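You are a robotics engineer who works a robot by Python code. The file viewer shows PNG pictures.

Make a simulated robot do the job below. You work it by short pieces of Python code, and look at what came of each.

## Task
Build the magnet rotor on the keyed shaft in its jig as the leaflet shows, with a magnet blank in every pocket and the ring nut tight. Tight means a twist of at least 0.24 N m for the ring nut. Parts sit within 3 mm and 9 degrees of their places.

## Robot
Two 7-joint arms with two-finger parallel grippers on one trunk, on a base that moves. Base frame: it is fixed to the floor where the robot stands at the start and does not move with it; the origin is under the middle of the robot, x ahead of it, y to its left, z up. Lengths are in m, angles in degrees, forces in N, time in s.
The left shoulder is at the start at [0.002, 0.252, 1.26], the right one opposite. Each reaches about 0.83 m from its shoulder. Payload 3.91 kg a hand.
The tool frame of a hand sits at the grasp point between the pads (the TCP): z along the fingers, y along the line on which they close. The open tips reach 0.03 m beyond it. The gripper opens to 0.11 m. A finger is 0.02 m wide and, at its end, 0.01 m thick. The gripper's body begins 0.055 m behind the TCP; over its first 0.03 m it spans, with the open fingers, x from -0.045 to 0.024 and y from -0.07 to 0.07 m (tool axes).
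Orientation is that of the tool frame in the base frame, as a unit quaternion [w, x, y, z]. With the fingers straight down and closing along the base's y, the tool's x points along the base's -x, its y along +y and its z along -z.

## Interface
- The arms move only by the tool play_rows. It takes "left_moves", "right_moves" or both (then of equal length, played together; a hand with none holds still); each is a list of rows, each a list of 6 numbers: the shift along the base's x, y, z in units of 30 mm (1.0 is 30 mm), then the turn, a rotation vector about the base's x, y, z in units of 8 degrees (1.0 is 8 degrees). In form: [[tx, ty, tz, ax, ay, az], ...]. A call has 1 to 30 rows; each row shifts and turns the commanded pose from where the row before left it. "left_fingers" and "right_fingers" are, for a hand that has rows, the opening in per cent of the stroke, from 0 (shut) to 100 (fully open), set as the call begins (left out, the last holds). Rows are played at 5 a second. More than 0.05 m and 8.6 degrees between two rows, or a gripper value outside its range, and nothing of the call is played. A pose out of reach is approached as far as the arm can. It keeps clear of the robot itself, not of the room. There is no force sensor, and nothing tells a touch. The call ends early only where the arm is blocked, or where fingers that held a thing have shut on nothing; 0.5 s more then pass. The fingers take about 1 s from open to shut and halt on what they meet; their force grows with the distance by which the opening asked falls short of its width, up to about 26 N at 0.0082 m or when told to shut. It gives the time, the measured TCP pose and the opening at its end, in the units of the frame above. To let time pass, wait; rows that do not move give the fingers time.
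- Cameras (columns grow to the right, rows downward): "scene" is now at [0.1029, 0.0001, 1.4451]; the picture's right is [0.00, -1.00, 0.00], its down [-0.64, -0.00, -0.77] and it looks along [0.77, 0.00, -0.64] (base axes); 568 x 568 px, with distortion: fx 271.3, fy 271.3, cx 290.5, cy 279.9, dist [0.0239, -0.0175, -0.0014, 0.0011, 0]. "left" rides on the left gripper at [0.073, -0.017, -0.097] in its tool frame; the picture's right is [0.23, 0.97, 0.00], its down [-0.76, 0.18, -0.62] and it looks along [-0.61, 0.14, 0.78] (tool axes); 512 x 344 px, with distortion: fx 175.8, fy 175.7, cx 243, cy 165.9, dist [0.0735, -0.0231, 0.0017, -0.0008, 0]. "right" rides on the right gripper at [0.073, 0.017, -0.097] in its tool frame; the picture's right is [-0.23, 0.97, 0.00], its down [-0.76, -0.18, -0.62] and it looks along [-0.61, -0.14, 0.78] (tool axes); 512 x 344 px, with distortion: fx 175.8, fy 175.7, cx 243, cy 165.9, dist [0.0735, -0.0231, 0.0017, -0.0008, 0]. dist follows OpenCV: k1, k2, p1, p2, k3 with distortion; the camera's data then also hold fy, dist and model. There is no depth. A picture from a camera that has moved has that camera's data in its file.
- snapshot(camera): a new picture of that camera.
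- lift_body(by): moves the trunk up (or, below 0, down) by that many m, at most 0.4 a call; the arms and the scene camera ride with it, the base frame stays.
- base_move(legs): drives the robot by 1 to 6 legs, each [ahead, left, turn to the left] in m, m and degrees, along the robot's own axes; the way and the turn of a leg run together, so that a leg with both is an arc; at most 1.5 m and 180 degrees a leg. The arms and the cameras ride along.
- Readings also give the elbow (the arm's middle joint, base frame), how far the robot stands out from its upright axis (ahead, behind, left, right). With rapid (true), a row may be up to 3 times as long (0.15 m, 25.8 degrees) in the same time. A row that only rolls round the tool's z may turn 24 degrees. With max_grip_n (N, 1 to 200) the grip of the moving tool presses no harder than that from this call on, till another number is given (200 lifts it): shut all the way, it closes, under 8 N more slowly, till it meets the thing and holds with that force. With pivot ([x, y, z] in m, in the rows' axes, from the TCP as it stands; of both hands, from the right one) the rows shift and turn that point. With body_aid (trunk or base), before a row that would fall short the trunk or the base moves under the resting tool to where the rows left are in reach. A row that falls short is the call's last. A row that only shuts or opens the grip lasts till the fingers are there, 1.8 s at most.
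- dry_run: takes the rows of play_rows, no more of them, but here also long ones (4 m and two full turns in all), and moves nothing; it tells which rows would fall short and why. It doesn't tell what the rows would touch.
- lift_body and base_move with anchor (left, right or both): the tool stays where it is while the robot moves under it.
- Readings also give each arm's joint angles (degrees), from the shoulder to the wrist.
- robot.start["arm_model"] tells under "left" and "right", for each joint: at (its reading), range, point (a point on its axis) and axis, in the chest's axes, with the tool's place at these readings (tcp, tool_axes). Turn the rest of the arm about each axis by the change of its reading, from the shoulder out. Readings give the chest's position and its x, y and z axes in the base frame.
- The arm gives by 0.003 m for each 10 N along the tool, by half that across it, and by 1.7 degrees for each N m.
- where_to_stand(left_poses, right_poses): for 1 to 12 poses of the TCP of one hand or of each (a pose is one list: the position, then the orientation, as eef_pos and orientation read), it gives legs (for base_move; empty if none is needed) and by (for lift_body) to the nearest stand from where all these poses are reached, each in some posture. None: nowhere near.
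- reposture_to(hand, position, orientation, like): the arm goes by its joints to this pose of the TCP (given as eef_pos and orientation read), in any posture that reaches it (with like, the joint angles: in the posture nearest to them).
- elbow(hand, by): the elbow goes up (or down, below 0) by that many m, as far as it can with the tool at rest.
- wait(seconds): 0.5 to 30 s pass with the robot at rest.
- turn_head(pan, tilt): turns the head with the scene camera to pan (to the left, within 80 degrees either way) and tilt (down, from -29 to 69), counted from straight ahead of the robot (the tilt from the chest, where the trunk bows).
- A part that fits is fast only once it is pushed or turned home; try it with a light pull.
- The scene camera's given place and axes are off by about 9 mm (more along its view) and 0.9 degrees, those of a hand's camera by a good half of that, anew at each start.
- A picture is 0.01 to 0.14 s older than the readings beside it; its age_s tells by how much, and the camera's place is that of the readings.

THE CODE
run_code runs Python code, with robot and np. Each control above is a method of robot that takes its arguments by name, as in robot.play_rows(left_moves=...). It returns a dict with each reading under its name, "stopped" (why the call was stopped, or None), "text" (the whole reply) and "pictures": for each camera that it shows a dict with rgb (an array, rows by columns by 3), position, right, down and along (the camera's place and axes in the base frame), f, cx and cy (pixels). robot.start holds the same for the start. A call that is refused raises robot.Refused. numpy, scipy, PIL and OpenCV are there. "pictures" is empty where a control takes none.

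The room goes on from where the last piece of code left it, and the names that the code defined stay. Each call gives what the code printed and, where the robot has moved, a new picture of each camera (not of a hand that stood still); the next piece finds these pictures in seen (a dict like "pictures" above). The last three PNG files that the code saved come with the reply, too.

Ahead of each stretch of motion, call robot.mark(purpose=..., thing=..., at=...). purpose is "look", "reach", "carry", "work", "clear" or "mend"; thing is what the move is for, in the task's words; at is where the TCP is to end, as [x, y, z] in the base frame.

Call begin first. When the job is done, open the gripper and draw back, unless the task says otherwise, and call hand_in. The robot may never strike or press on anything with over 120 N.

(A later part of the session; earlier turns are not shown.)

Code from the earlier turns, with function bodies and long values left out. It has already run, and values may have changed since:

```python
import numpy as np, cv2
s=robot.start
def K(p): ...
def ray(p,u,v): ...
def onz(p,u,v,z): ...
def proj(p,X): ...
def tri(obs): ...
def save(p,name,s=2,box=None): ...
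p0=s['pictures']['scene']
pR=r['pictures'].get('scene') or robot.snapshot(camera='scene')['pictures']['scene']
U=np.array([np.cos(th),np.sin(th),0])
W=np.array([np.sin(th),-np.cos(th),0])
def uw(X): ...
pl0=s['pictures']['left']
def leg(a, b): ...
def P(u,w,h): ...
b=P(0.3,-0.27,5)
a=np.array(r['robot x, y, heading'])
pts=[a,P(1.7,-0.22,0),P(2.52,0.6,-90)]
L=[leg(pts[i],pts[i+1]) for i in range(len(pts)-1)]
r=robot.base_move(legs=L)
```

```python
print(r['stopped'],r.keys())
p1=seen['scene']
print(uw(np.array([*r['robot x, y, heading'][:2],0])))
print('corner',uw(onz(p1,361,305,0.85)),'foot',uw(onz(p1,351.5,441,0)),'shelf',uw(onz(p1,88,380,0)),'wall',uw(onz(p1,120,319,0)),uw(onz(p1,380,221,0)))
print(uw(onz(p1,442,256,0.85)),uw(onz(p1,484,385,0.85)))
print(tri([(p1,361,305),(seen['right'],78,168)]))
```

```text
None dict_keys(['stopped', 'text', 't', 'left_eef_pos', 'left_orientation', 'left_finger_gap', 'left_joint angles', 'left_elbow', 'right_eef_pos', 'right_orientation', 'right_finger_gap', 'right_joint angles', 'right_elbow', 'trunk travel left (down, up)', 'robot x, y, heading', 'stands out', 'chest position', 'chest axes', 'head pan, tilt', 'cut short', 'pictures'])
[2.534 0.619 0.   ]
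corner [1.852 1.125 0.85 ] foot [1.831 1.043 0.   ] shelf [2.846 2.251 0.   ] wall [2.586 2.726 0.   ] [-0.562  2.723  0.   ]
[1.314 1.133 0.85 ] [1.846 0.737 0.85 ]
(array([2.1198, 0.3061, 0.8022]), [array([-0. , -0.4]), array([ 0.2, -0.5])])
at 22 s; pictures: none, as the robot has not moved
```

```python
a=np.array(r['robot x, y, heading'])
pts=[a,P(2.48,1.15,-98),P(1.8,1.82,-185),P(1.22,1.72,-270)]
L=[leg(pts[i],pts[i+1]) for i in range(len(pts)-1)];print(L)
r=robot.base_move(legs=L)
print(r['text'])
r=robot.turn_head(pan=0,tilt=42)
print(uw(np.array([*r['robot x, y, heading'][:2],0])))
```

```text
[[0.5337713337375081, -0.006307914852263468, -5.799999999999997], [1.0469811156535396, 0.11143896376063227, -87.0], [0.5111730982359196, 0.3953302449822799, -85.0]]
t: 34.1
left_eef_pos: [1.6028, -0.2213, 1.109]
left_orientation: [0.0, 0.901, -0.434, 0.0]
left_finger_gap: 0.1099
left_joint angles: [97.2, 39.9, -84.0, 102.4, 91.6, -96.1, 62.7]
left_elbow: [1.5028, -0.5095, 1.265]
right_eef_pos: [1.882, -0.0439, 1.153]
right_orientation: [0.0, 0.901, -0.434, 0.0]
right_finger_gap: 0.1099
right_joint angles: [117.0, 35.6, -100.7, 107.5, 105.9, -86.4, 69.8]
right_elbow: [2.182, 0.0243, 1.3561]
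trunk travel left (down, up): [-0.514, 0.0]
robot x, y, heading: [2.023, -0.4525, 128.5]
stands out: [0.493, 0.28, 0.51, 0.49]
chest position: [2.0353, -0.4657, 1.2633]
chest axes: [[-0.6192, 0.7762, -0.1189], [-0.7817, -0.6236, 0.0003], [-0.0739, 0.0932, 0.9929]]
head pan, tilt: [-34.9, 35.0]
cut short: leg 2, 3
[1.23  1.668 0.   ]
at 35 s; pictures: scene, right, left
```

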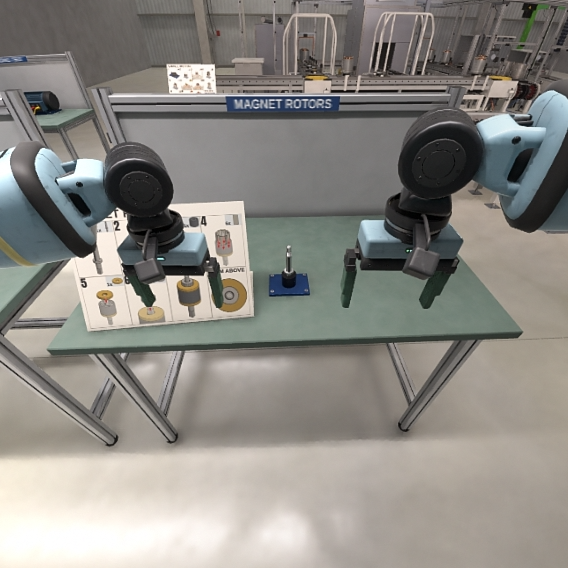

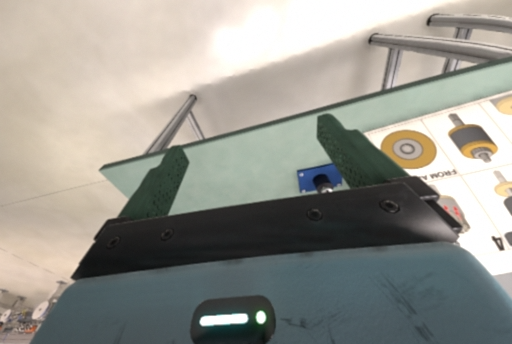

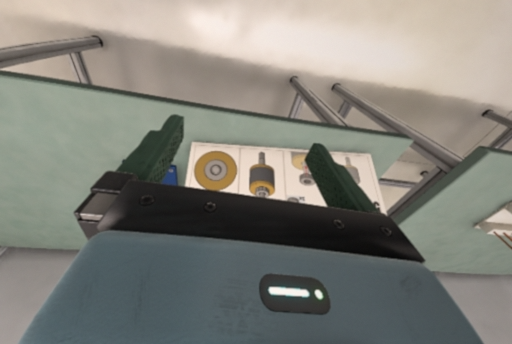

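```python
p2=seen['scene'];p2l=seen['left'];p2r=seen['right']
save(p2,'a.png',6,(60,190,320,345))
save(p2,'b.png',14,(155,55,230,105))
save(p2r,'c.png',5,(280,70,512,290))
print(tri([(p2,521.5,332.5),(p1,361,305),(p2r,100,170)]))
```

```text
(array([2.1457, 0.3639, 0.8496]), [array([-6.5, -4. ]), array([-3.2, -0.4]), array([-2.3, -1. ])])
at 35 s; pictures: a.png, b.png, c.png
```

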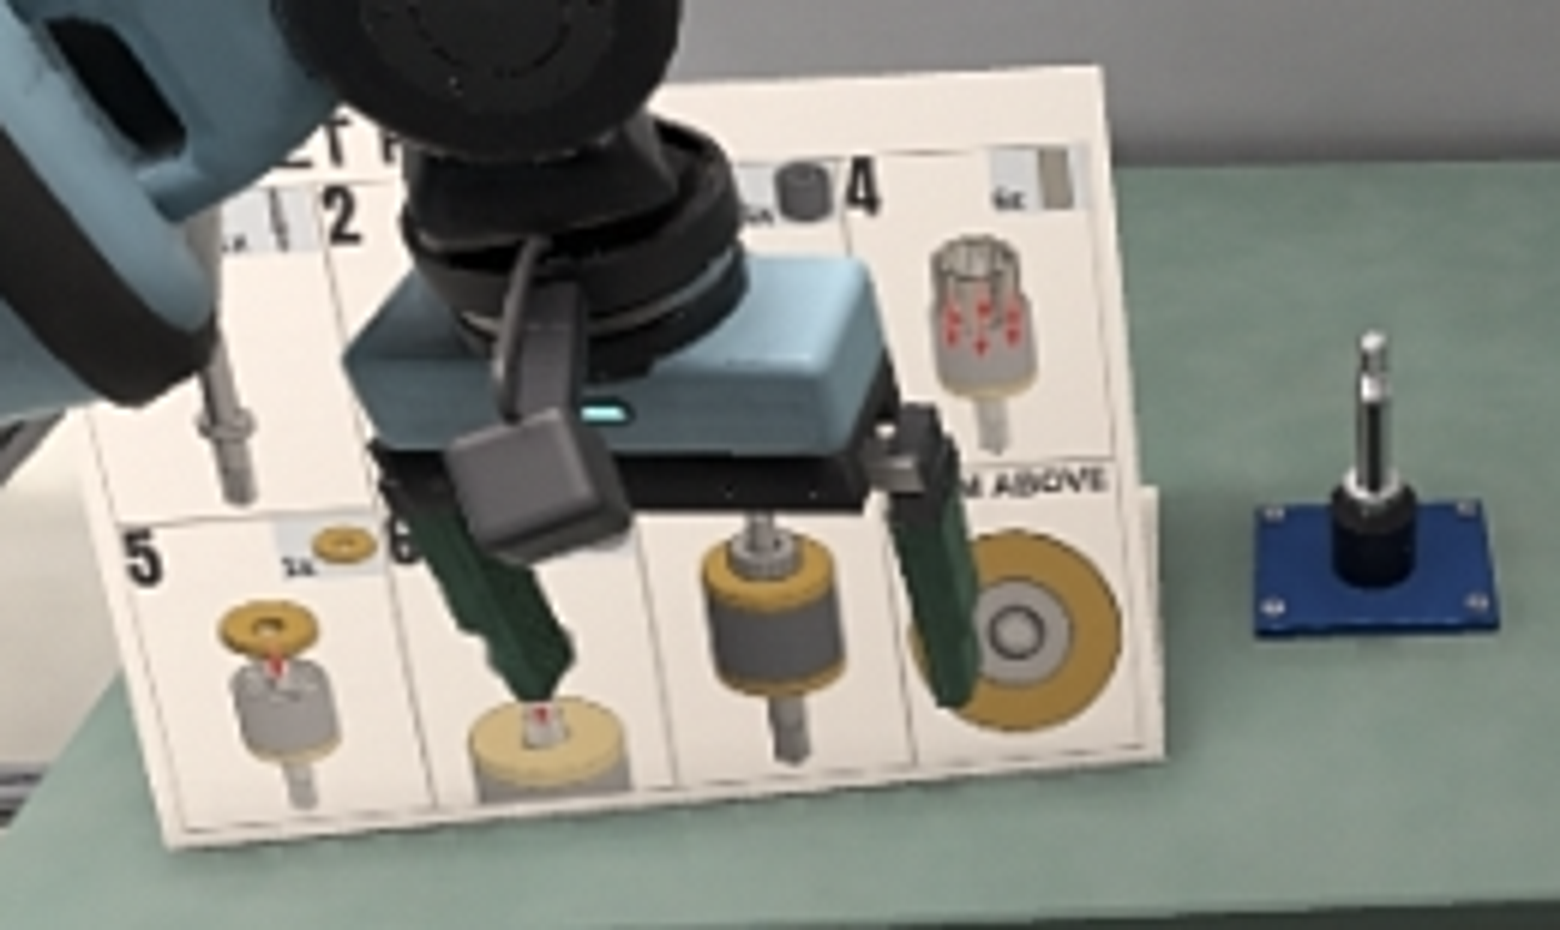

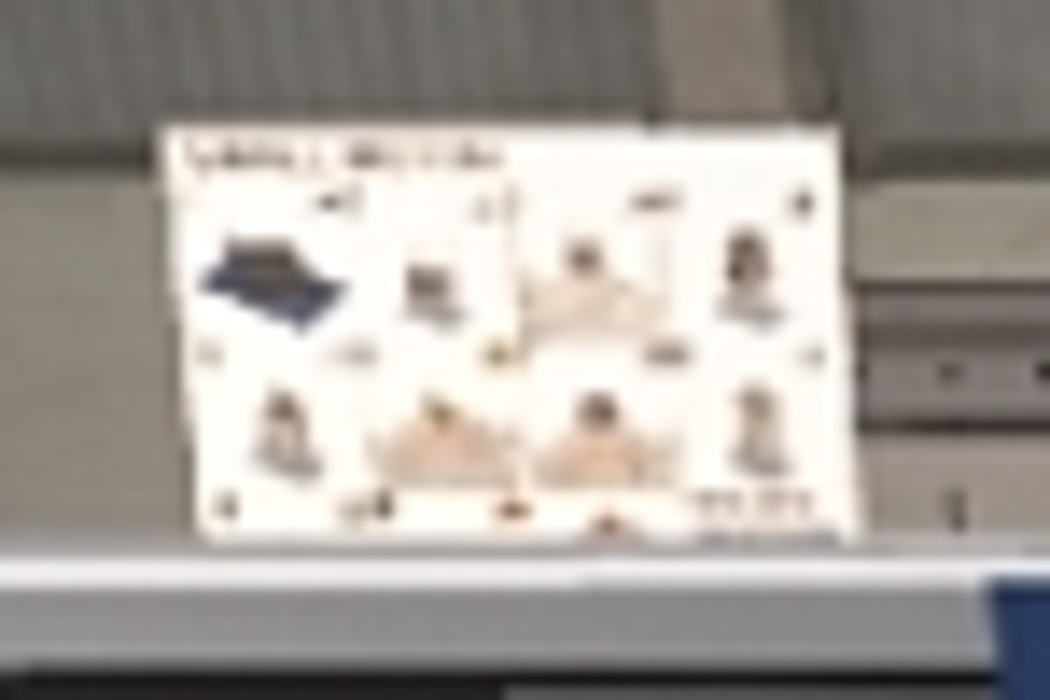

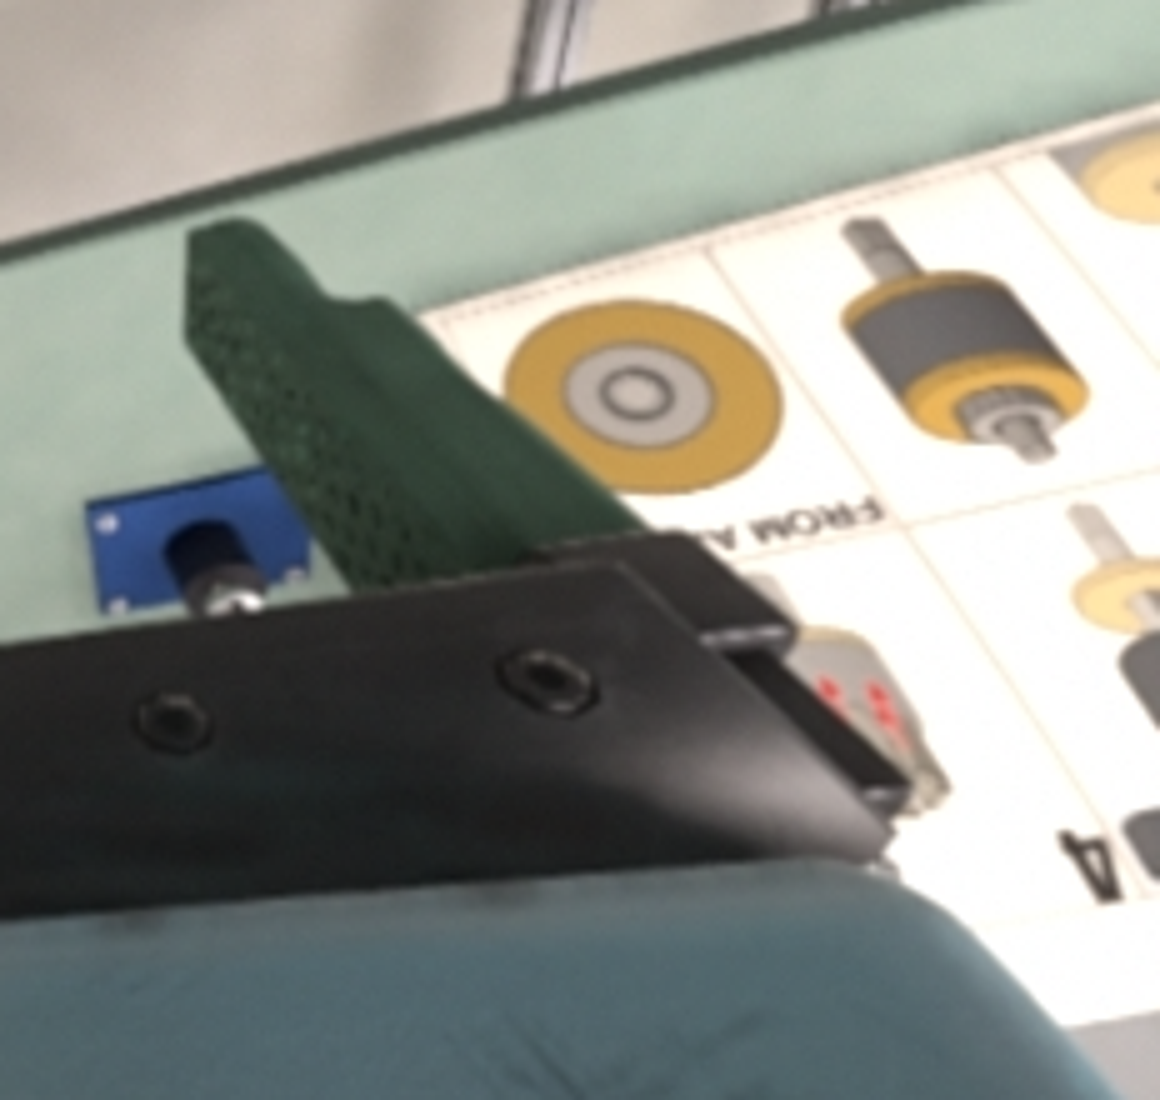

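```python
def T(obs):
    X,e=tri(obs);return uw(X),e
print('corner FR',T([(p2,521.5,332.5),(p2r,100,170)]))
print('corner FL',T([(p2,47.5,350),(p2l,414,141)]))
print('jig FR screw',T([(p2,60+1477/6,190+601/6),(p2r,280+107/5,70+524/5)]))
print('above ctr',T([(p2,60+1015/6,190+632/6),(p2r,280+636/5,70+393/5),(p2l,215,170.5)]))
print('leaf BR',T([(p2,60+1165/6,190+757/6),(p2l,191.5,142)]))
print('leaf BL',T([(p2,60+168/6,190+847/6),(p2l,371,153.5)]))
print('4',T([(p2,60+863/6,190+188/6),(p2r,280+1090/5,70+865/5)]))
for uv in [(60+1100/6,190+67/6)]:
    o,d=ray(p2,*uv);print(uw(o),uw(d))
    for z in (1.0,1.05,1.1,1.15): print(uw(onz(p2,*uv,z)))
for z in (1.0,1.05,1.1,1.15): print('from p0',uw(onz(p0,282,139,z)))
save(p2l,'a.png',5,(150,110,430,240))
```

```text
corner FR (array([1.971, 1.078, 0.753]), [array([ 0.1, -0.1]), array([ 0.1, -0.1])])
corner FL (array([0.627, 1.141, 0.828]), [array([2.6, 2. ]), array([3. , 2.4])])
jig FR screw (array([1.304, 0.996, 0.889]), [array([-0.2, -1.3]), array([-0.5, -1.3])])
above ctr (array([1.091, 1.042, 0.921]), [array([ 0. , -0.5]), array([-0.3, -1.2]), array([-0. ,  0.6])])
leaf BR (array([1.154, 1.063, 0.855]), [array([ 0.1, -0.3]), array([ 0.2, -0.3])])
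leaf BL (array([0.726, 1.104, 0.855]), [array([3. , 1.9]), array([3.3, 2.5])])
4 (array([1.041, 0.947, 1.091]), [array([-0. ,  0.1]), array([0.1, 0.2])])
[1.234 1.567 1.442] [-0.126 -0.894 -0.43 ]
[1.104 0.65  1.   ]
[1.119 0.754 1.05 ]
[1.134 0.858 1.1  ]
[1.148 0.961 1.15 ]
from p0 [1.6   1.312 1.   ]
from p0 [1.429 1.172 1.05 ]
from p0 [1.258 1.032 1.1  ]
from p0 [1.087 0.893 1.15 ]
at 35 s; pictures: a.png
```

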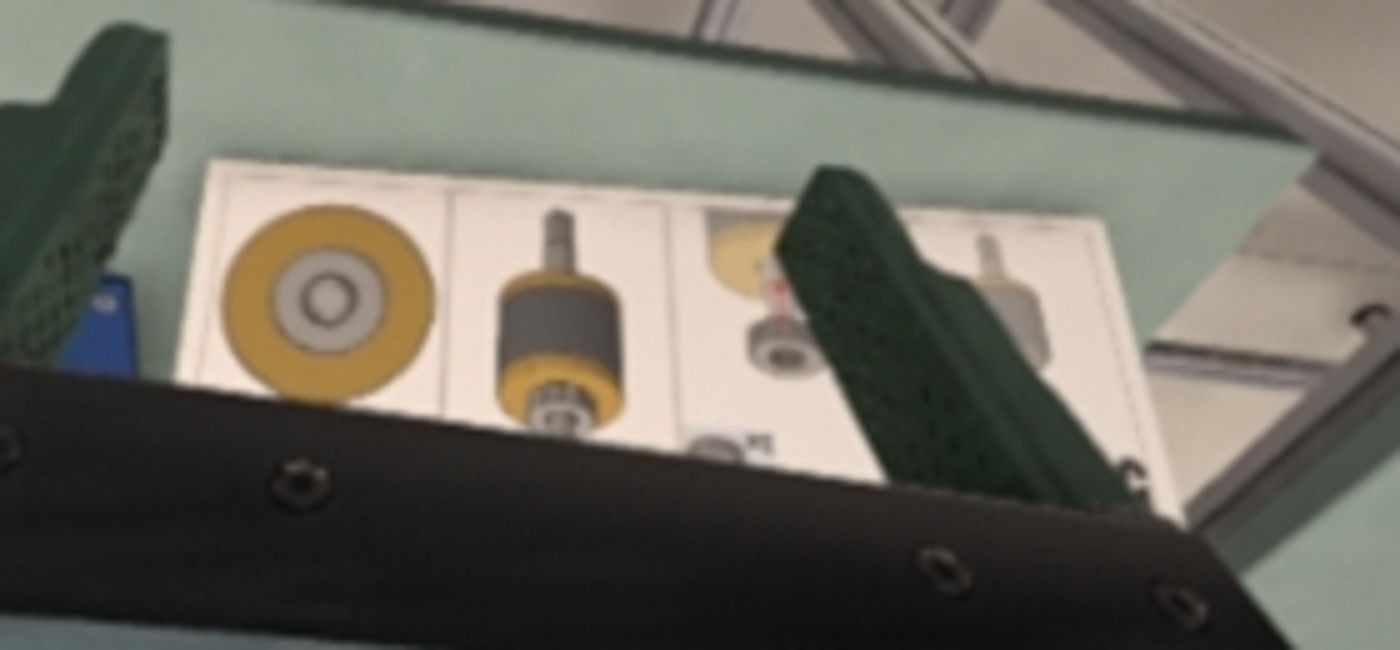

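```python
from scipy.spatial.transform import Rotation as Rot
def XYZ(u,w,z): return u*U+w*W+np.array([0,0,z])
def q2R(q): return Rot.from_quat([q[1],q[2],q[3],q[0]]).as_matrix()
def R2q(R): q=Rot.from_matrix(R).as_quat(); return [float(q[3]),float(q[0]),float(q[1]),float(q[2])]
def Rz(a): return Rot.from_euler('z',a,degrees=True).as_matrix()
def Ry(a): return Rot.from_euler('y',a,degrees=True).as_matrix()
def Rx(a): return Rot.from_euler('x',a,degrees=True).as_matrix()
D=np.diag([-1.,1,-1])
def pose(X,R): return [float(x) for x in X]+R2q(R)
for n,(u,w) in dict(disc1=(0.69,0.61),disc2=(0.68,0.725),mag=(0.85,0.73),nut=(1.02,0.83),jig=(1.26,0.96),far=(1.3,0.55),far2=(1.3,0.7),far3=(1.3,0.8)).items():
    for h in ('left','right'):
        q=robot.where_to_stand(**{h+'_poses':[pose(XYZ(u,w,0.89),Rz(131)@D)]})
        print(n,h,{k:v for k,v in q.items() if k not in('text','pictures')})
print(q['text'])
```

```text
disc1 left {'stopped': None, 'legs': [[0.375, 0.225, 0.0], [0.0, 0.0, -30.0]], 'by': -0.1}
disc1 right {'stopped': None, 'legs': [[0.3, 0.3, 0.0], [0.0, 0.0, 90.0]], 'by': -0.2}
disc2 left {'stopped': None, 'legs': [[0.375, 0.225, 0.0]], 'by': -0.1}
disc2 right {'stopped': None, 'legs': [[0.3, 0.3, 0.0], [0.0, 0.0, 60.0]], 'by': -0.2}
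mag left {'stopped': None, 'legs': [[0.375, 0.075, 0.0]], 'by': -0.1}
mag right {'stopped': None, 'legs': [[0.3, 0.15, 0.0], [0.0, 0.0, 60.0]], 'by': -0.1}
nut left {'stopped': None, 'legs': [[0.3, 0.0, 0.0]], 'by': -0.1}
nut right {'stopped': None, 'legs': [[0.3, 0.3, 0.0]], 'by': -0.1}
jig left {'stopped': None, 'legs': [[0.15, -0.15, 0.0]], 'by': -0.1}
jig right {'stopped': None, 'legs': [[0.15, 0.15, 0.0]], 'by': -0.1}
far left {'stopped': None, 'legs': [[0.375, -0.15, 0.0], [0.0, 0.0, -60.0]], 'by': 0.0}
far right {'stopped': None, 'legs': [[0.375, 0.075, 0.0], [0.0, 0.0, 60.0]], 'by': 0.0}
far2 left {'stopped': None, 'legs': [[0.45, -0.075, 0.0]], 'by': -0.1}
far2 right {'stopped': None, 'legs': [[0.45, 0.075, 0.0]], 'by': -0.1}
far3 left {'stopped': None, 'legs': [[0.375, -0.075, 0.0]], 'by': -0.1}
far3 right {'stopped': None, 'legs': [[0.3, 0.075, 0.0]], 'by': -0.2}
legs: [[0.3, 0.075, 0.0]]
by: -0.2
at 35 s; pictures: scene
```

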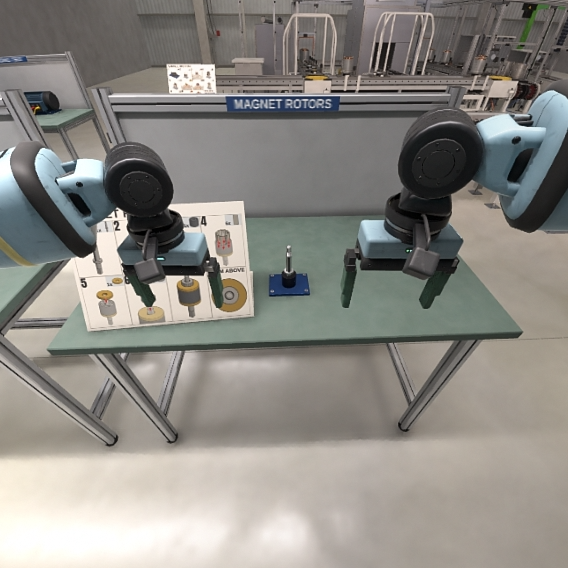

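```python
def rows(dX,dR=None,n=None,step=0.035,astep=7.5):
    rv=np.zeros(3) if dR is None else np.degrees(Rot.from_matrix(dR).as_rotvec())
    dX=np.array(dX,float)
    if n is None: n=int(max(1,np.ceil(np.linalg.norm(dX)/step),np.ceil(np.linalg.norm(rv)/astep)))
    return [list(map(float,np.r_[dX/0.03/n,rv/8/n]))]*n
hd=r['robot x, y, heading'][2]
dX=Rz(hd)@np.array([-0.08,0.26,0.13])
mv=rows(dX,Rz(30))
print(robot.dry_run(left_moves=mv)['text'])
robot.mark(purpose="reach",thing="parts behind the leaflet",at=list(np.array(r['left_eef_pos'])+dX))
r=robot.play_rows(left_moves=mv,left_fingers=75)
print(r['text'])
p3=r['pictures']['scene'];p3l=r['pictures']['left']
save(p3,'a.png',7,(55,190,270,345))
robot.mark(purpose="look",thing="room between base and bench",at=r['left_eef_pos'])
r=robot.turn_head(pan=0,tilt=69)
```

```text
every row is in reach
t: 37.7
left_eef_pos: [1.445, -0.4458, 1.2366]
left_orientation: [0.0, 0.982, -0.187, 0.0]
left_finger_gap: 0.0833
left_joint angles: [108.0, 74.5, -74.1, 103.2, 99.8, -115.3, 61.2]
left_elbow: [1.5087, -0.7155, 1.2938]
right_eef_pos: [1.8807, -0.0447, 1.1521]
right_orientation: [0.0, 0.901, -0.434, 0.0]
right_finger_gap: 0.1099
right_joint angles: [116.8, 35.6, -100.8, 107.3, 105.9, -86.3, 69.7]
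right_elbow: [2.182, 0.0243, 1.3561]
left joints allow a turn about the tool's z of: [230.0, -110.0]
trunk travel left (down, up): [-0.514, 0.0]
robot x, y, heading: [2.0226, -0.4524, 128.5]
stands out: [0.455, 0.28, 0.633, 0.489]
chest position: [2.0335, -0.4671, 1.2636]
chest axes: [[-0.6192, 0.7766, -0.1161], [-0.7819, -0.6234, -0.0001], [-0.0724, 0.0907, 0.9932]]
head pan, tilt: [0.0, 42.0]
Traceback (most recent call last):
  File "code13", line 14, in <module>
    p3=r['pictures']['scene'];p3l=r['pictures']['left']
       ~~~~~~~~~~~~~^^^^^^^^^
KeyError: 'scene'
at 38 s; pictures: scene, left
```

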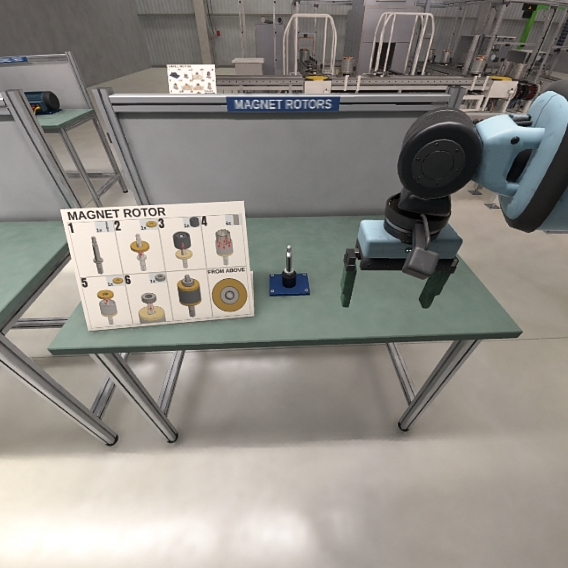

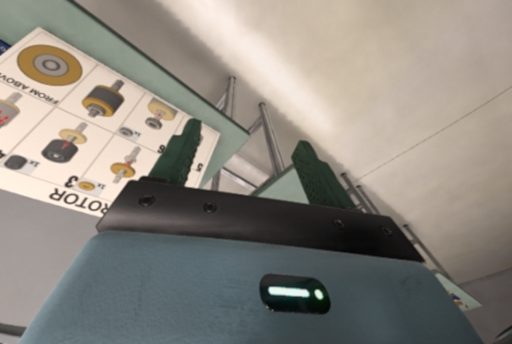

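```python
def snap(c,n=1):
    ps=[robot.snapshot(camera=c)['pictures'][c] for i in range(n)]
    p=dict(ps[-1]);a=np.mean([q['rgb'].astype(np.float32) for q in ps],0)
    p['rgb']=np.clip(a+.5,0,255).astype(np.uint8);p['sd']=float(np.std([q['rgb'].astype(float) for q in ps],0).mean());return p
p3=snap('scene',4);p3l=snap('left',4);print(p3['sd'],p3l['sd'])
save(p3,'a.png',7,(55,190,270,345))
save(p3l['rgb'][::-1,::-1].copy(),'b.png',6,(280,110,512,330))
robot.mark(purpose="look",thing="room between base and bench",at=r['left_eef_pos'])
r=robot.turn_head(pan=0,tilt=69)
```

```text
0.5994405216867146 6.306017376306847
at 39 s; pictures: scene, a.png, b.png
```

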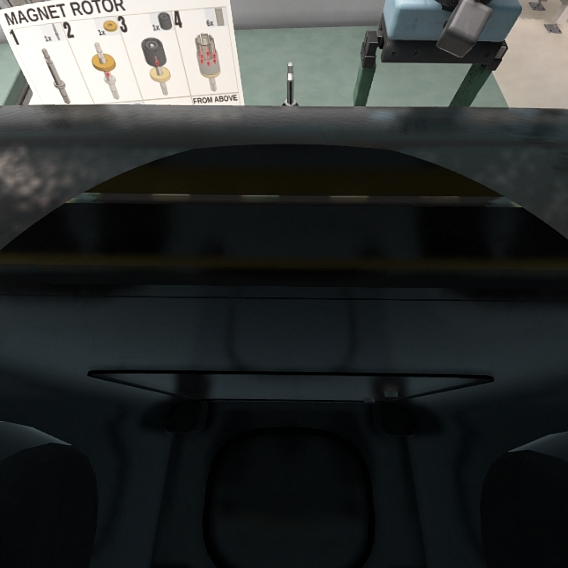

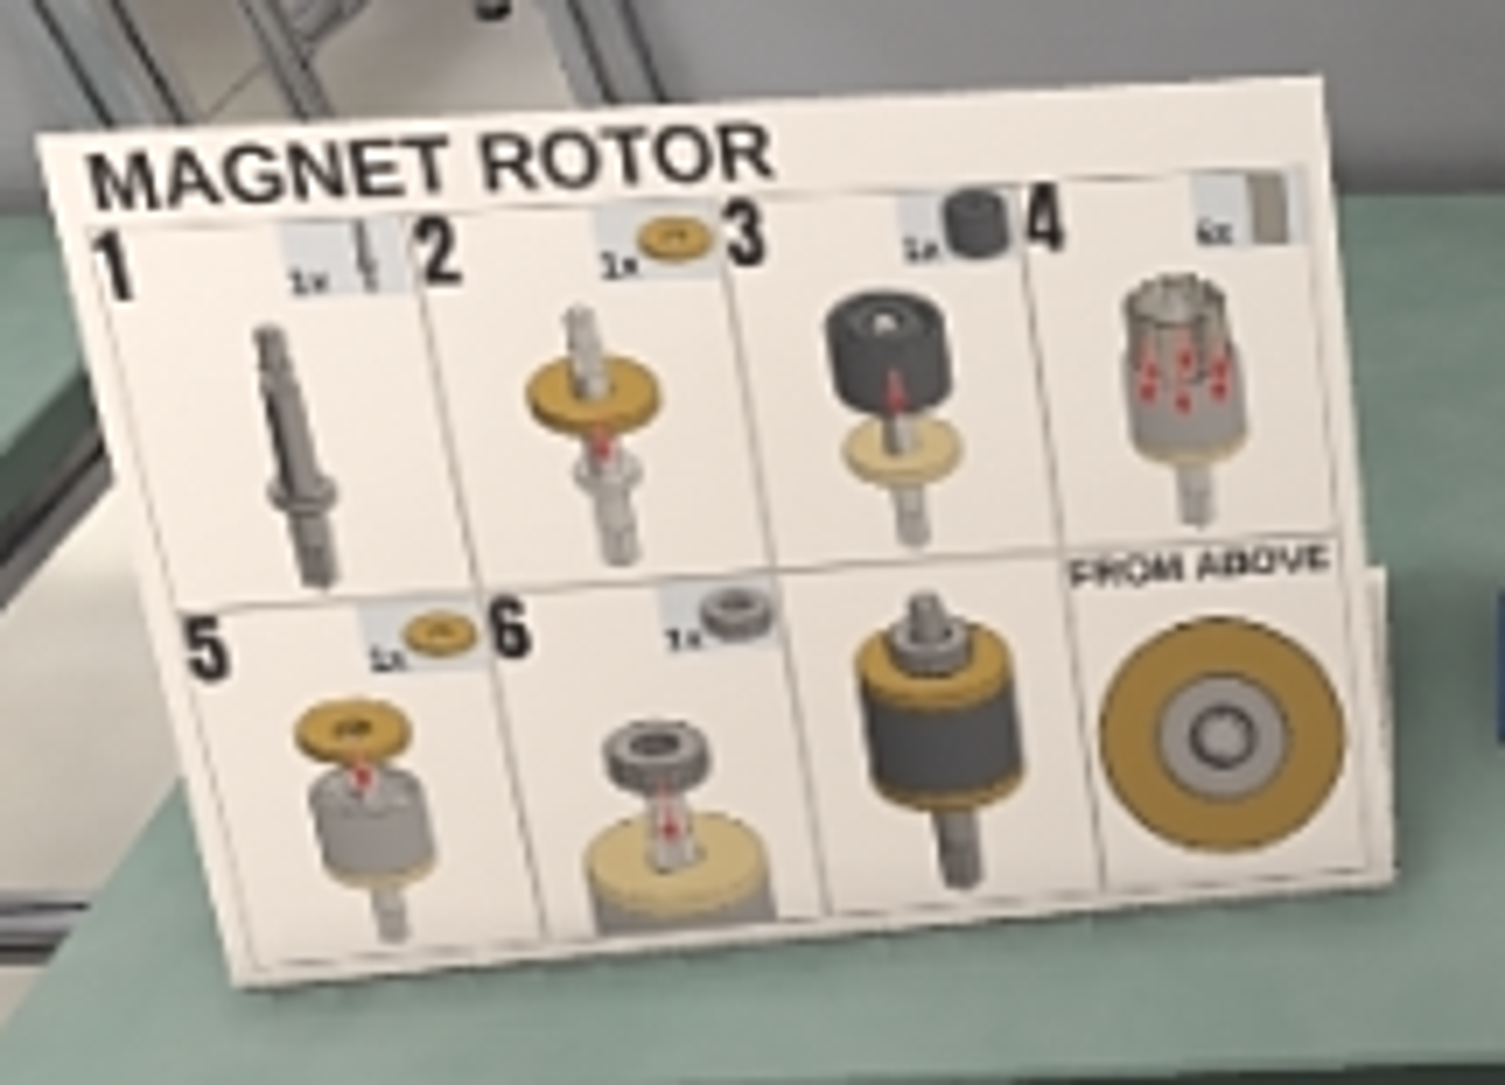

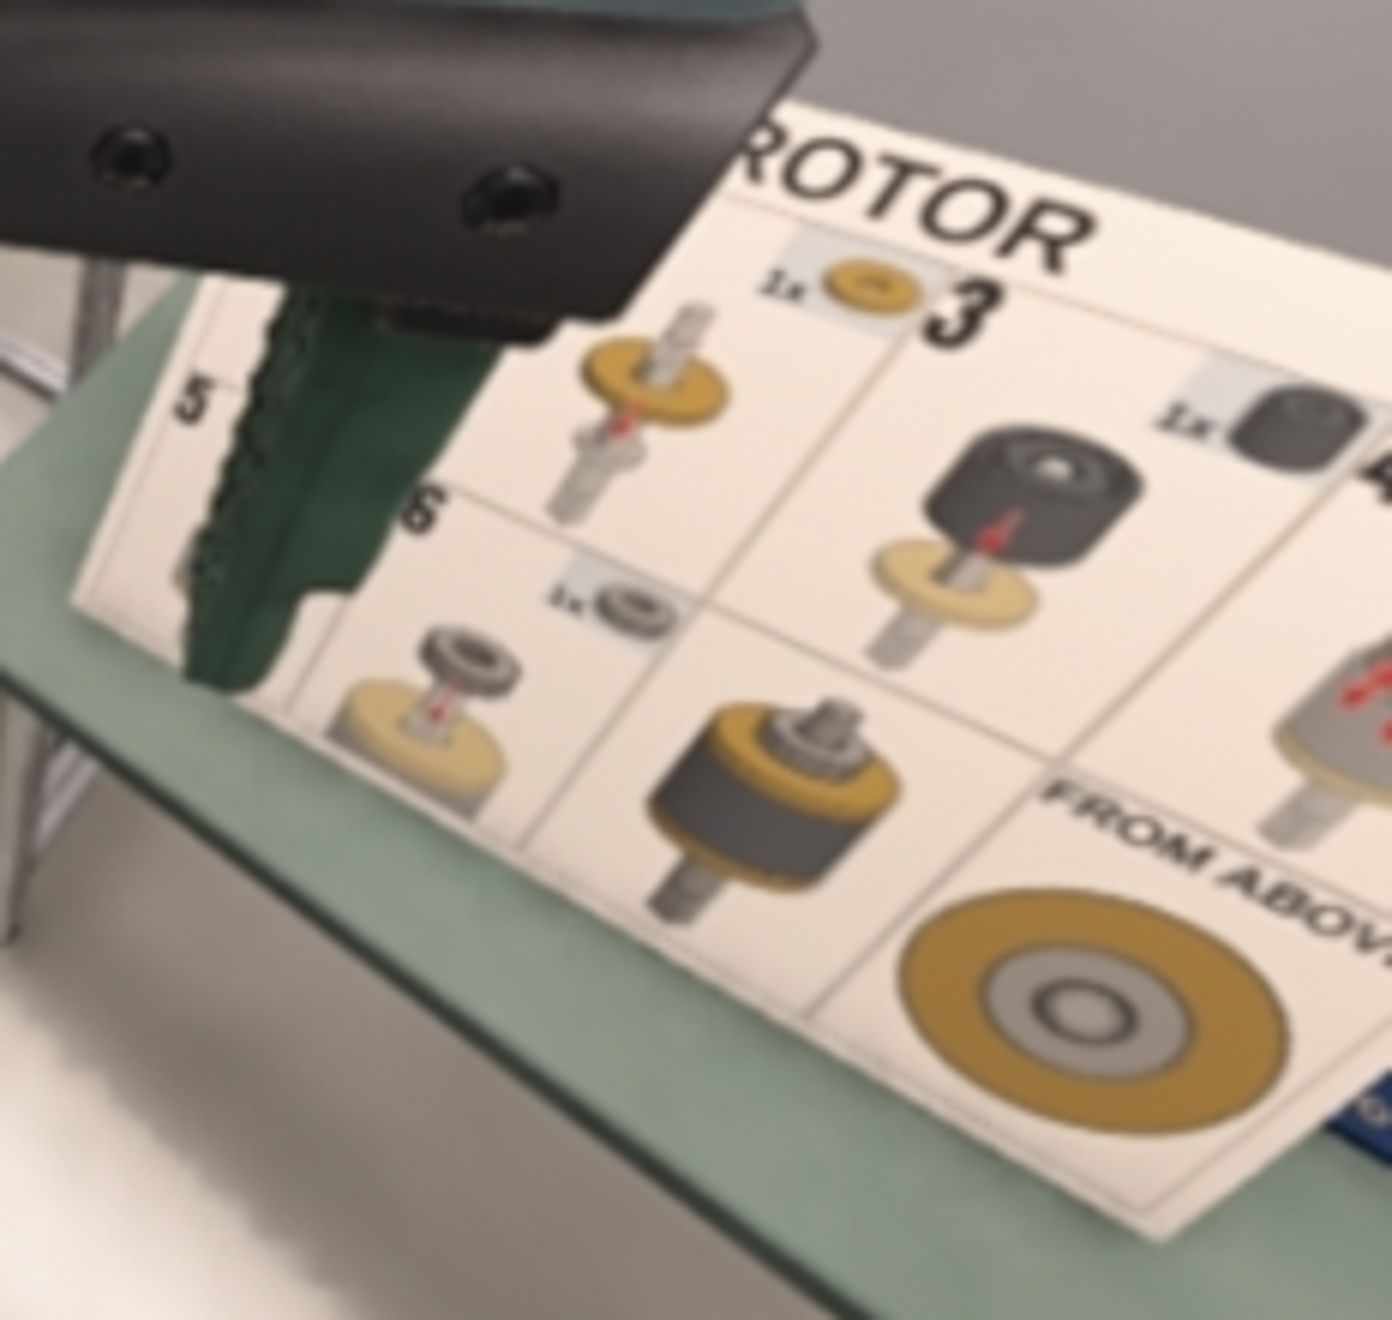

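```python
print(T([(p3,55+1322/7,190+76/7),(p0,282,139)]))
bx,by,hd=r['robot x, y, heading']
def body(X): return np.array([bx,by,0])+Rz(hd)@np.array(X,float)
def tobody(X): return Rz(-hd)@(np.array(X)-[bx,by,0])
X0=np.array(r['right_eef_pos'])
for a,b in [([0.3,-0.1,0.85],[0,0,0.85]),([0.1,-0.4,0.8],[-0.05,0,0.8]),([0.25,-0.2,0.6],[0,0,0.6]),([0.05,-0.4,0.55],[-0.05,0,0.55])]:
    mv=rows(body(a)-X0,n=5)+rows(body(b)-body(a),n=20)
    print(a,b,robot.dry_run(right_moves=mv)['text'])
```

```text
(array([1.144, 0.937, 1.136]), [array([-0.7,  1.1]), array([-0.5, -0.6])])
[0.3, -0.1, 0.85] [0, 0, 0.85] right hand would fall short: row 15, 16, 17, 18, 19, 20, 21, 22, 23, 24, 25 (row 15: the arm would meet the robot's body; short by 0.015 m and 0.0 degrees; no clear posture reaches the last pose from here; it does with the base -0.2 m ahead and 0.0 to the left; with body_aid the robot looks for a place from which the rows are in reach)
[0.1, -0.4, 0.8] [-0.05, 0, 0.8] right hand would fall short: row 15, 16, 17, 18, 19, 20, 21, 22, 23, 24, 25 (row 15: the arm would meet the robot's body; short by 0.01 m and 0.0 degrees; no clear posture reaches the last pose from here; it does with the base 0.2 m ahead and 0.0 to the left; with body_aid the robot looks for a place from which the rows are in reach)
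[0.25, -0.2, 0.6] [0, 0, 0.6] right hand would fall short: row 16, 17, 18, 19, 20, 21, 22, 23, 24, 25 (row 16: the arm would meet the robot's body; short by 0.011 m and 0.0 degrees; no clear posture reaches the last pose from here; it does with the base -0.1 m ahead and 0.0 to the left; with body_aid the robot looks for a place from which the rows are in reach)
[0.05, -0.4, 0.55] [-0.05, 0, 0.55] right hand would fall short: row 14, 15, 16, 17, 18, 19, 20, 21, 22, 23, 24, 25 (row 14: the arm would meet the robot's body; short by 0.014 m and 0.0 degrees; no clear posture reaches the last pose from here; it does with the base 0.141 m ahead and 0.141 to the left; with body_aid the robot looks for a place from which the rows are in reach)
at 39 s; pictures: scene
```

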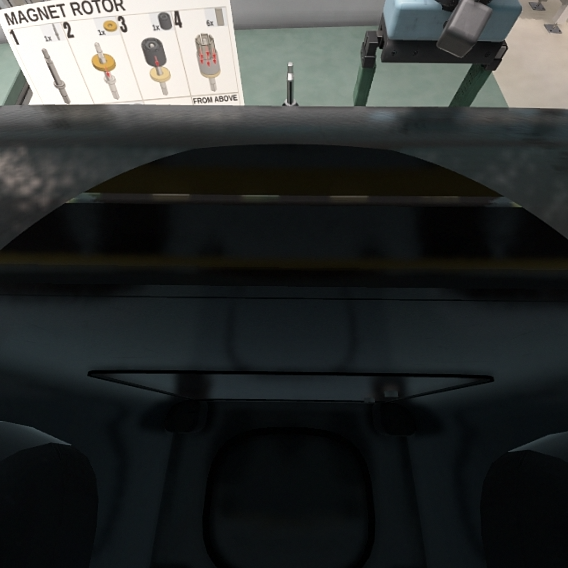

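```python
from scipy.optimize import least_squares
AM=s['arm_model']
def fk(h,q):
    m=AM[h];R=np.eye(3);t=np.zeros(3);pts=[]
    for i in range(7):
        a=np.array(m['axis'][i]);a=a/np.linalg.norm(a);p=np.array(m['point'][i])
        pts.append(R@p+t)
        Ri=cv2.Rodrigues(a*np.radians(q[i]-m['at'][i]))[0]
        t=R@(p-Ri@p)+t;R=R@Ri
    return R@np.array(m['tcp'])+t,R@np.array(m['tool_axes']).T,np.array(pts)
def chest(r): return np.array(r['chest position']),np.array(r['chest axes']).T
c,C=chest(r);X,R,pts=fk('left',r['left_joint angles']);print(c+C@X,r['left_eef_pos'],R2q(C@R),r['left_orientation'])
def chest_at(u,w,h):
    R=Rz(h)@Ry(6.8);return XYZ(u,w,1.2632)+Rz(h)@np.array([-0.017,0,0]),R
def ik(h,c,C,X,R,q0,ez=None,wreg=1e-5):
    Xc=C.T@(X-c);Rc=C.T@R;rg=np.array(AM[h]['range'])
    def f(q):
        x,Rr,pts=fk(h,q)
        e=np.r_[x-Xc,0.2*cv2.Rodrigues(Rr@Rc.T)[0].ravel(),wreg*(q-q0)]
        if ez is not None: e=np.r_[e,0.03*((c+C@pts[3])[2]-ez)]
        return e
    q0=np.clip(np.array(q0,float),rg[:,0]+1,rg[:,1]-1)
    o=least_squares(f,q0,bounds=(rg[:,0],rg[:,1]),max_nfev=60)
    x,Rr,pts=fk(h,o.x)
    return o.x,np.linalg.norm(o.fun[:6]),c+pts@C.T
LBR=XYZ(1.154,1.063,0.855);LBL=XYZ(0.726,1.104,0.855);LTR=XYZ(1.144,0.937,1.136)
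LP=np.array([LBR+a*(LBL-LBR)+b*(LTR-LBR) for a in np.linspace(0,1,30) for b in np.linspace(0,1,15)])
def segd(a,b,Pn):
    t=np.clip((Pn-a)@(b-a)/((b-a)@(b-a)),0,1);return np.linalg.norm(Pn-a-t[:,None]*(b-a),axis=1).min()
def clear(pts,X): return np.round([segd(pts[1],pts[3],LP)-0.06,segd(pts[3],pts[5],LP)-0.06,segd(pts[5],X,LP)],3)
tg=dict(disc1=(0.69,0.61,0.885),disc2=(0.68,0.725,0.885),mag=(0.85,0.73,0.91),nut=(1.02,0.83,0.885),core=(1.05,0.65,0.9),jig=(1.26,0.96,0.95),jighi=(1.26,0.96,1.08),over=(0.9,0.95,1.2))
for st in [(0.85,1.33,41),(0.95,1.33,61),(1.0,1.33,76),(1.05,1.33,86)]:
    print(st);c,C=chest_at(*st)
    for n,t in tg.items():
        X=XYZ(*t);q,e,pts=ik('left',c,C,X,Rz(131)@D,[100,60,-60,80,90,-70,60],ez=1.33)
        print('  ',n,np.round(q),round(e,4),uw(pts[3]),clear(pts,X))
```

```text
[ 1.445  -0.4453  1.2376] [1.4452, -0.4456, 1.2366] [0.0013664290539266348, 0.9822686609028682, -0.1874733948524427, -0.0003700030093231958] [0.0, 0.982, -0.187, 0.0]
(0.85, 1.33, 41)
   disc1 [  72.  127. -136.   80.  136.  -34.   10.] 0.0 [0.677 0.8   1.318] [0.084 0.195 0.374]
   disc2 [   7.  108. -121.  106.   81.   30.   90.] 0.0 [0.837 0.754 1.339] [0.088 0.182 0.263]
   mag [  73.  132. -118.  118.   83.  -42.   75.] 0.0 [0.661 0.813 1.33 ] [0.088 0.156 0.237]
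   nut [ 23. 105. -68. 124.  68. -40. 124.] 0.0 [0.848 0.749 1.318] [0.082 0.073 0.133]
   core [ 12. 104. -58.  88. 113. -41.  70.] 0.0 [0.864 0.749 1.316] [0.082 0.202 0.298]
   jig [ 121.   53. -146.  104.   97.  -52.  131.] 0.0 [1.056 0.821 1.325] [0.09  0.023 0.114]
   jighi [ 125.   64. -124.  108.   99.  -79.  130.] 0.0 [1.009 0.79  1.326] [0.088 0.098 0.114]
   over [  84.  138.  -45.  144.  135. -103.  106.] 0.0566 [0.63  0.84  1.333] [0.091 0.191 0.065]
(0.95, 1.33, 61)
   disc1 [  49.  108. -113.   74.  144.  -36.    3.] 0.0 [0.697 0.809 1.311] [0.084 0.183 0.374]
   disc2 [  70.  127. -124.  101.  101.  -33.   33.] 0.0 [0.611 0.888 1.328] [0.096 0.136 0.263]
   mag [  59.  116. -101.  115.   86.  -42.   69.] 0.0 [0.669 0.831 1.328] [0.092 0.147 0.237]
   nut [-35. 110. -10. 124.  70. -38. 120.] 0.0 [0.85  0.765 1.324] [0.087 0.072 0.133]
   core [ 119.   82. -147.   86.   96.  -55.   71.] 0.0 [0.819 0.762 1.262] [0.065 0.18  0.298]
   jig [ 115.   38. -137.  106.   96.  -52.  131.] 0.0 [1.055 0.824 1.326] [0.093 0.022 0.114]
   jighi [ 116.   49. -112.  110.   99.  -78.  128.] 0.0 [1.005 0.796 1.328] [0.091 0.098 0.114]
   over [  81.  125.  -41.  144.  133. -103.   98.] 0.0501 [0.616 0.882 1.331] [0.096 0.174 0.065]
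(1.0, 1.33, 76)
   disc1 [-13. 100. -45.  66. 142. -41.   4.] 0.0001 [0.695 0.832 1.29 ] [0.079 0.153 0.374]
   disc2 [  49.  111. -101.   96.  108.  -34.   28.] 0.0 [0.619 0.897 1.324] [0.1   0.129 0.263]
   mag [ 20. 104. -58. 108.  91. -44.  64.] 0.0 [0.671 0.851 1.32 ] [0.094 0.136 0.237]
   nut [ 114.   71. -147.  118.   74.  -51.  105.] 0.0 [0.786 0.796 1.273] [0.071 0.071 0.133]
   core [ 111.   59. -147.   77.  111.  -49.   62.] 0.0 [0.852 0.789 1.282] [0.075 0.166 0.298]
   jig [ 113.   25. -134.  102.   99.  -52.  124.] 0.0 [1.04  0.85  1.326] [0.1   0.019 0.114]
   jighi [ 112.   35. -108.  106.  100.  -78.  123.] 0.0 [0.99  0.823 1.328] [0.098 0.096 0.114]
   over [  71.  111.  -33.  144.  127. -102.   97.] 0.0295 [0.609 0.909 1.328] [0.103 0.163 0.065]
(1.05, 1.33, 86)
   disc1 [ 104.   81. -147.   53.  127.  -53.    4.] 0.0 [0.695 0.868 1.245] [0.055 0.096 0.374]
   disc2 [ 19. 104. -69.  88. 116. -37.  20.] 0.0 [0.64  0.917 1.314] [0.1   0.111 0.263]
   mag [-22. 107. -17. 102.  99. -42.  55.] 0.0 [0.694 0.875 1.324] [0.101 0.124 0.237]
   nut [ 113.   62. -147.  114.   78.  -48.   98.] 0.0 [0.793 0.826 1.284] [0.078 0.065 0.133]
   core [ 108.   48. -147.   71.  119.  -49.   53.] 0.0 [0.874 0.816 1.282] [0.076 0.145 0.298]
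   jig [ 112.   19. -132.  103.   98.  -52.  120.] 0.0 [1.033 0.864 1.326] [0.105 0.017 0.114]
   jighi [ 111.   30. -106.  107.  100.  -78.  119.] 0.0 [0.981 0.841 1.328] [0.103 0.095 0.114]
   over [  66.  108.  -30.  144.  123. -100.   89.] 0.0131 [0.603 0.966 1.328] [0.116 0.153 0.065]
at 39 s; pictures: none, as the robot has not moved
```

```python
for z in (0.84,0.855):
    print(z,uw(onz(p3,47.5,350,z)),uw(onz(p3,285,341,z)),uw(onz(p3,521.5,332.5,z)),'back',uw(onz(p3,300,217,z)),'wrist',uw(onz(p2l,414,141,z)),uw(onz(p2l,250,114,z)),uw(onz(p2r,280,124,z)))
R0=q2R(r['right_orientation'])
import re
for az in (0,-45,-90):
    d=np.array([np.cos(np.radians(az)),np.sin(np.radians(az)),0])
    # fingers lean 50 deg toward the trunk
    ax=np.cross([0,0,-1],-d);Rt=Rz(hd)@Rot.from_rotvec(ax*np.radians(45)).as_matrix()@Rz(-70)@D
    a=d*0.3+[0,0,0.85]
    mv=rows(body(a)-X0,Rt@R0.T,n=5)+rows(Rz(hd)@(-d*0.25),n=25)
    t=robot.dry_run(right_moves=mv)['text'];print(az,t[t.find('('):][:120])
```

```text
0.84 [0.627 1.143 0.84 ] [1.238 1.142 0.84 ] [1.878 1.14  0.84 ] back [1.323 0.484 0.84 ] wrist [0.652 1.15  0.84 ] [1.035 1.147 0.84 ] [1.333 1.129 0.84 ]
0.855 [0.643 1.154 0.855] [1.238 1.152 0.855] [1.862 1.151 0.855] back [1.32  0.511 0.855] wrist [0.67  1.156 0.855] [1.037 1.153 0.855] [1.335 1.137 0.855]
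0 (row 27: the arm would meet the robot's body; short by 0.011 m and 0.0 degrees; no clear posture reaches the last pose f
-45 (row 23: the arm would meet the robot's body; short by 0.004 m and 0.0 degrees; no clear posture reaches the last pose f
-90 (row 3: joint 4 at its end (1 is at the shoulder); short by 0.079 m and 12.0 degrees; no clear posture reaches the last
at 39 s; pictures: scene
```

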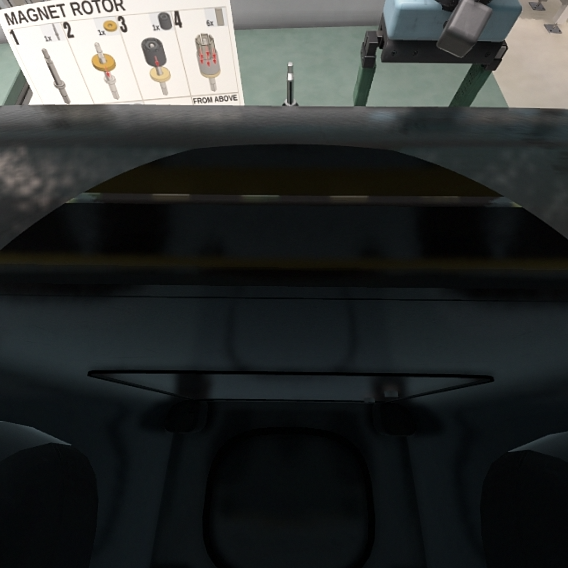

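```python
print(uw(onz(p3,289.5,284.5,0.865)))
def clear(pts,X):
    d=(pts[3]-pts[5]);d/=np.linalg.norm(d)
    return np.round([segd(pts[1],pts[3],LP)-0.06,min(segd(pts[3],pts[5]+0.1*d,LP)-0.06,segd(pts[3],pts[5],LP)-0.045),segd(pts[5],X,LP)],3)
for st in [(1.0,1.32,70),(1.05,1.32,70),(1.05,1.31,86),(1.11,1.31,86),(1.08,1.30,96)]:
    print(st);c,C=chest_at(*st)
    for n,t in dict(disc1=tg['disc1'],mag=tg['mag'],mid=(1.2,0.75,1.05),jig=(1.265,0.945,0.93)).items():
      for ez in (1.25,1.42):
        X=XYZ(*t);q,e,pts=ik('left',c,C,X,Rz(131)@D,[120,40,-130,80,90,-50,60],ez=ez)
        print('  ',n,np.round(q),round(e,4),uw(pts[3]),clear(pts,X))
```

```text
[1.257 0.949 0.865]
(1.0, 1.32, 70)
   disc1 [  94.  110. -126.   71.  106.  -54.   17.] 0.0 [0.645 0.861 1.248] [0.058 0.117 0.374]
   disc1 [  3. 104. -75.  71. 160. -35.  -9.] 0.0001 [0.73  0.804 1.312] [0.085 0.184 0.374]
   mag [  95.  115. -119.  113.   78.  -62.   62.] 0.0 [0.626 0.881 1.25 ] [0.058 0.098 0.237]
   mag [ -9. 119. -54. 113. 110. -17.  58.] 0.0 [0.781 0.807 1.391] [0.108 0.159 0.237]
   mid [ 95.  64. -91.  96.  89. -87.  93.] 0.0 [0.892 0.764 1.255] [0.063 0.155 0.195]
   mid [ 133.   52. -147.   96.  111.  -63.   89.] 0.0 [0.922 0.785 1.369] [0.103 0.17  0.195]
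   jig [  98.   40. -116.  105.   84.  -65.  128.] 0.0 [1.027 0.798 1.251] [0.06  0.005 0.12 ]
   jig [ 118.   24. -147.  105.  102.  -40.  126.] 0.0001 [1.084 0.849 1.35 ] [0.106 0.029 0.12 ]
(1.05, 1.32, 70)
   disc1 [  94.  111. -129.   64.  113.  -54.    6.] 0.0 [0.691 0.866 1.247] [0.057 0.1   0.374]
   disc1 [ 20. 102. -93.  64. 164. -39. -17.] 0.0002 [0.76  0.813 1.297] [0.081 0.167 0.374]
   mag [  96.  122. -119.  112.   78.  -62.   53.] 0.0 [0.652 0.914 1.248] [0.056 0.072 0.237]
   mag [  5. 118. -70. 112. 113. -18.  47.] 0.0 [0.793 0.822 1.389] [0.111 0.154 0.237]
   mid [ 95.  73. -91. 104.  89. -87.  93.] 0.0 [0.892 0.766 1.256] [0.063 0.155 0.195]
   mid [ 138.   63. -147.  104.  103.  -68.   91.] 0.0001 [0.913 0.777 1.35 ] [0.098 0.169 0.195]
   jig [  98.   47. -117.  115.   79.  -66.  132.] 0.0 [1.038 0.782 1.251] [0.06 0.01 0.12]
   jig [ 119.   32. -147.  115.   90.  -42.  135.] 0.0001 [1.097 0.822 1.348] [0.103 0.034 0.12 ]
(1.05, 1.31, 86)
   disc1 [ 111.   87. -147.   61.  115.  -54.   11.] 0.0 [0.669 0.867 1.245] [0.056 0.103 0.374]
   disc1 [ 111.   87. -147.   61.  115.  -54.   11.] 0.0 [0.669 0.866 1.245] [0.056 0.103 0.374]
   mag [ 100.   95. -121.  106.   81.  -63.   58.] 0.0 [0.635 0.897 1.245] [0.054 0.085 0.237]
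   mag [-35. 127. -24. 106. 124. -20.  44.] 0.0001 [0.785 0.832 1.384] [0.118 0.15  0.237]
   mid [ 95.  46. -91.  88.  89. -88.  87.] 0.0 [0.895 0.796 1.253] [0.061 0.141 0.195]
   mid [ 129.   31. -147.   88.  124.  -57.   78.] 0.0 [0.946 0.832 1.394] [0.123 0.164 0.195]
   jig [  97.   25. -115.  101.   86.  -65.  121.] 0.0 [1.012 0.826 1.251] [ 0.059 -0.004  0.12 ]
   jig [ 119.    7. -147.  101.  113.  -36.  115.] 0.0 [1.082 0.889 1.362] [0.123 0.028 0.12 ]
(1.11, 1.31, 86)
   disc1 [ 104.   86. -147.   51.  127.  -54.   -3.] 0.0 [0.728 0.868 1.241] [0.052 0.091 0.374]
   disc1 [ 104.   87. -147.   51.  127.  -54.   -3.] 0.0001 [0.728 0.868 1.241] [0.052 0.091 0.374]
   mag [  96.  103. -118.  105.   82.  -62.   49.] 0.0 [0.667 0.93  1.248] [0.055 0.061 0.237]
   mag [-28. 123. -35. 105. 131. -19.  30.] 0.0 [0.811 0.845 1.384] [0.121 0.145 0.237]
   mid [ 95.  57. -91.  98.  89. -88.  87.] 0.0 [0.895 0.798 1.254] [0.061 0.14  0.195]
   mid [ 133.   43. -147.   98.  115.  -59.   80.] 0.0 [0.94  0.822 1.39 ] [0.122 0.165 0.195]
   jig [  98.   34. -117.  113.   80.  -66.  126.] 0.0 [1.022 0.808 1.251] [0.059 0.001 0.12 ]
   jig [ 120.   16. -147.  113.   97.  -37.  127.] 0.0 [1.098 0.858 1.365] [0.12  0.034 0.12 ]
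(1.08, 1.3, 96)
   disc1 [ 100.   69. -145.   51.  130.  -53.    2.] 0.0 [0.702 0.868 1.244] [0.054 0.095 0.374]
   disc1 [ 101.   69. -147.   51.  131.  -53.    2.] 0.0002 [0.703 0.867 1.246] [0.055 0.097 0.374]
   mag [ 106.   82. -129.  101.   85.  -61.   55.] 0.0 [0.649 0.907 1.253] [0.059 0.08  0.237]
   mag [ 121.   79. -147.  101.   88.  -57.   55.] 0.0001 [0.657 0.9   1.27 ] [0.071 0.091 0.237]
   mid [ 95.  36. -91.  83.  89. -88.  82.] 0.0 [0.9   0.82  1.253] [0.06  0.122 0.195]
   mid [ 127.   20. -147.   83.  132.  -55.   70.] 0.0 [0.96  0.861 1.4  ] [0.136 0.158 0.195]
   jig [  97.   17. -115.   98.   87.  -65.  117.] 0.0 [1.004 0.845 1.251] [ 0.059 -0.01   0.12 ]
   jig [ 120.   -3. -147.   98.  119.  -34.  108.] 0.0 [1.083 0.914 1.367] [0.135 0.029 0.12 ]
at 39 s; pictures: none, as the robot has not moved
```

```python
r=robot.turn_head(pan=25,tilt=45)
a=np.array(r['robot x, y, heading']);b=P(1.07,1.325,82-41)
robot.mark(purpose="reach",thing="parts behind the leaflet",at=list(XYZ(1.05,0.75,1.236)))
print(leg(a,b))
r=robot.base_move(legs=[leg(a,b)])
print(r['text'])
print(uw(np.array([*r['robot x, y, heading'][:2],0])),uw(np.array(r['left_eef_pos'])),uw(np.array(r['right_eef_pos'])))
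```

```text
[0.24662076219780196, 0.3011946721171514, -46.5]
t: 43.9
left_eef_pos: [1.2902, 0.1289, 1.237]
left_orientation: [0.002, 0.828, -0.561, -0.001]
left_finger_gap: 0.0833
left_joint angles: [108.0, 74.4, -74.2, 103.3, 99.7, -115.3, 61.2]
left_elbow: [1.1381, -0.1039, 1.2911]
right_eef_pos: [1.8799, 0.0863, 1.1529]
right_orientation: [0.0, -0.655, 0.756, 0.0]
right_finger_gap: 0.1099
right_joint angles: [116.8, 35.6, -100.8, 107.3, 105.9, -86.3, 69.7]
right_elbow: [2.1366, -0.0892, 1.3548]
trunk travel left (down, up): [-0.515, -0.001]
robot x, y, heading: [1.6794, -0.295, 82.3]
stands out: [0.456, 0.28, 0.633, 0.489]
chest position: [1.6789, -0.3165, 1.2621]
chest axes: [[0.1407, 0.9832, -0.1164], [-0.9899, 0.1416, -0.0003], [0.0162, 0.1153, 0.9932]]
head pan, tilt: [25.0, 44.9]
[1.074 1.324 0.   ] [1.058 0.749 1.237] [1.475 1.168 1.153]
at 44 s; pictures: scene, right, left
```

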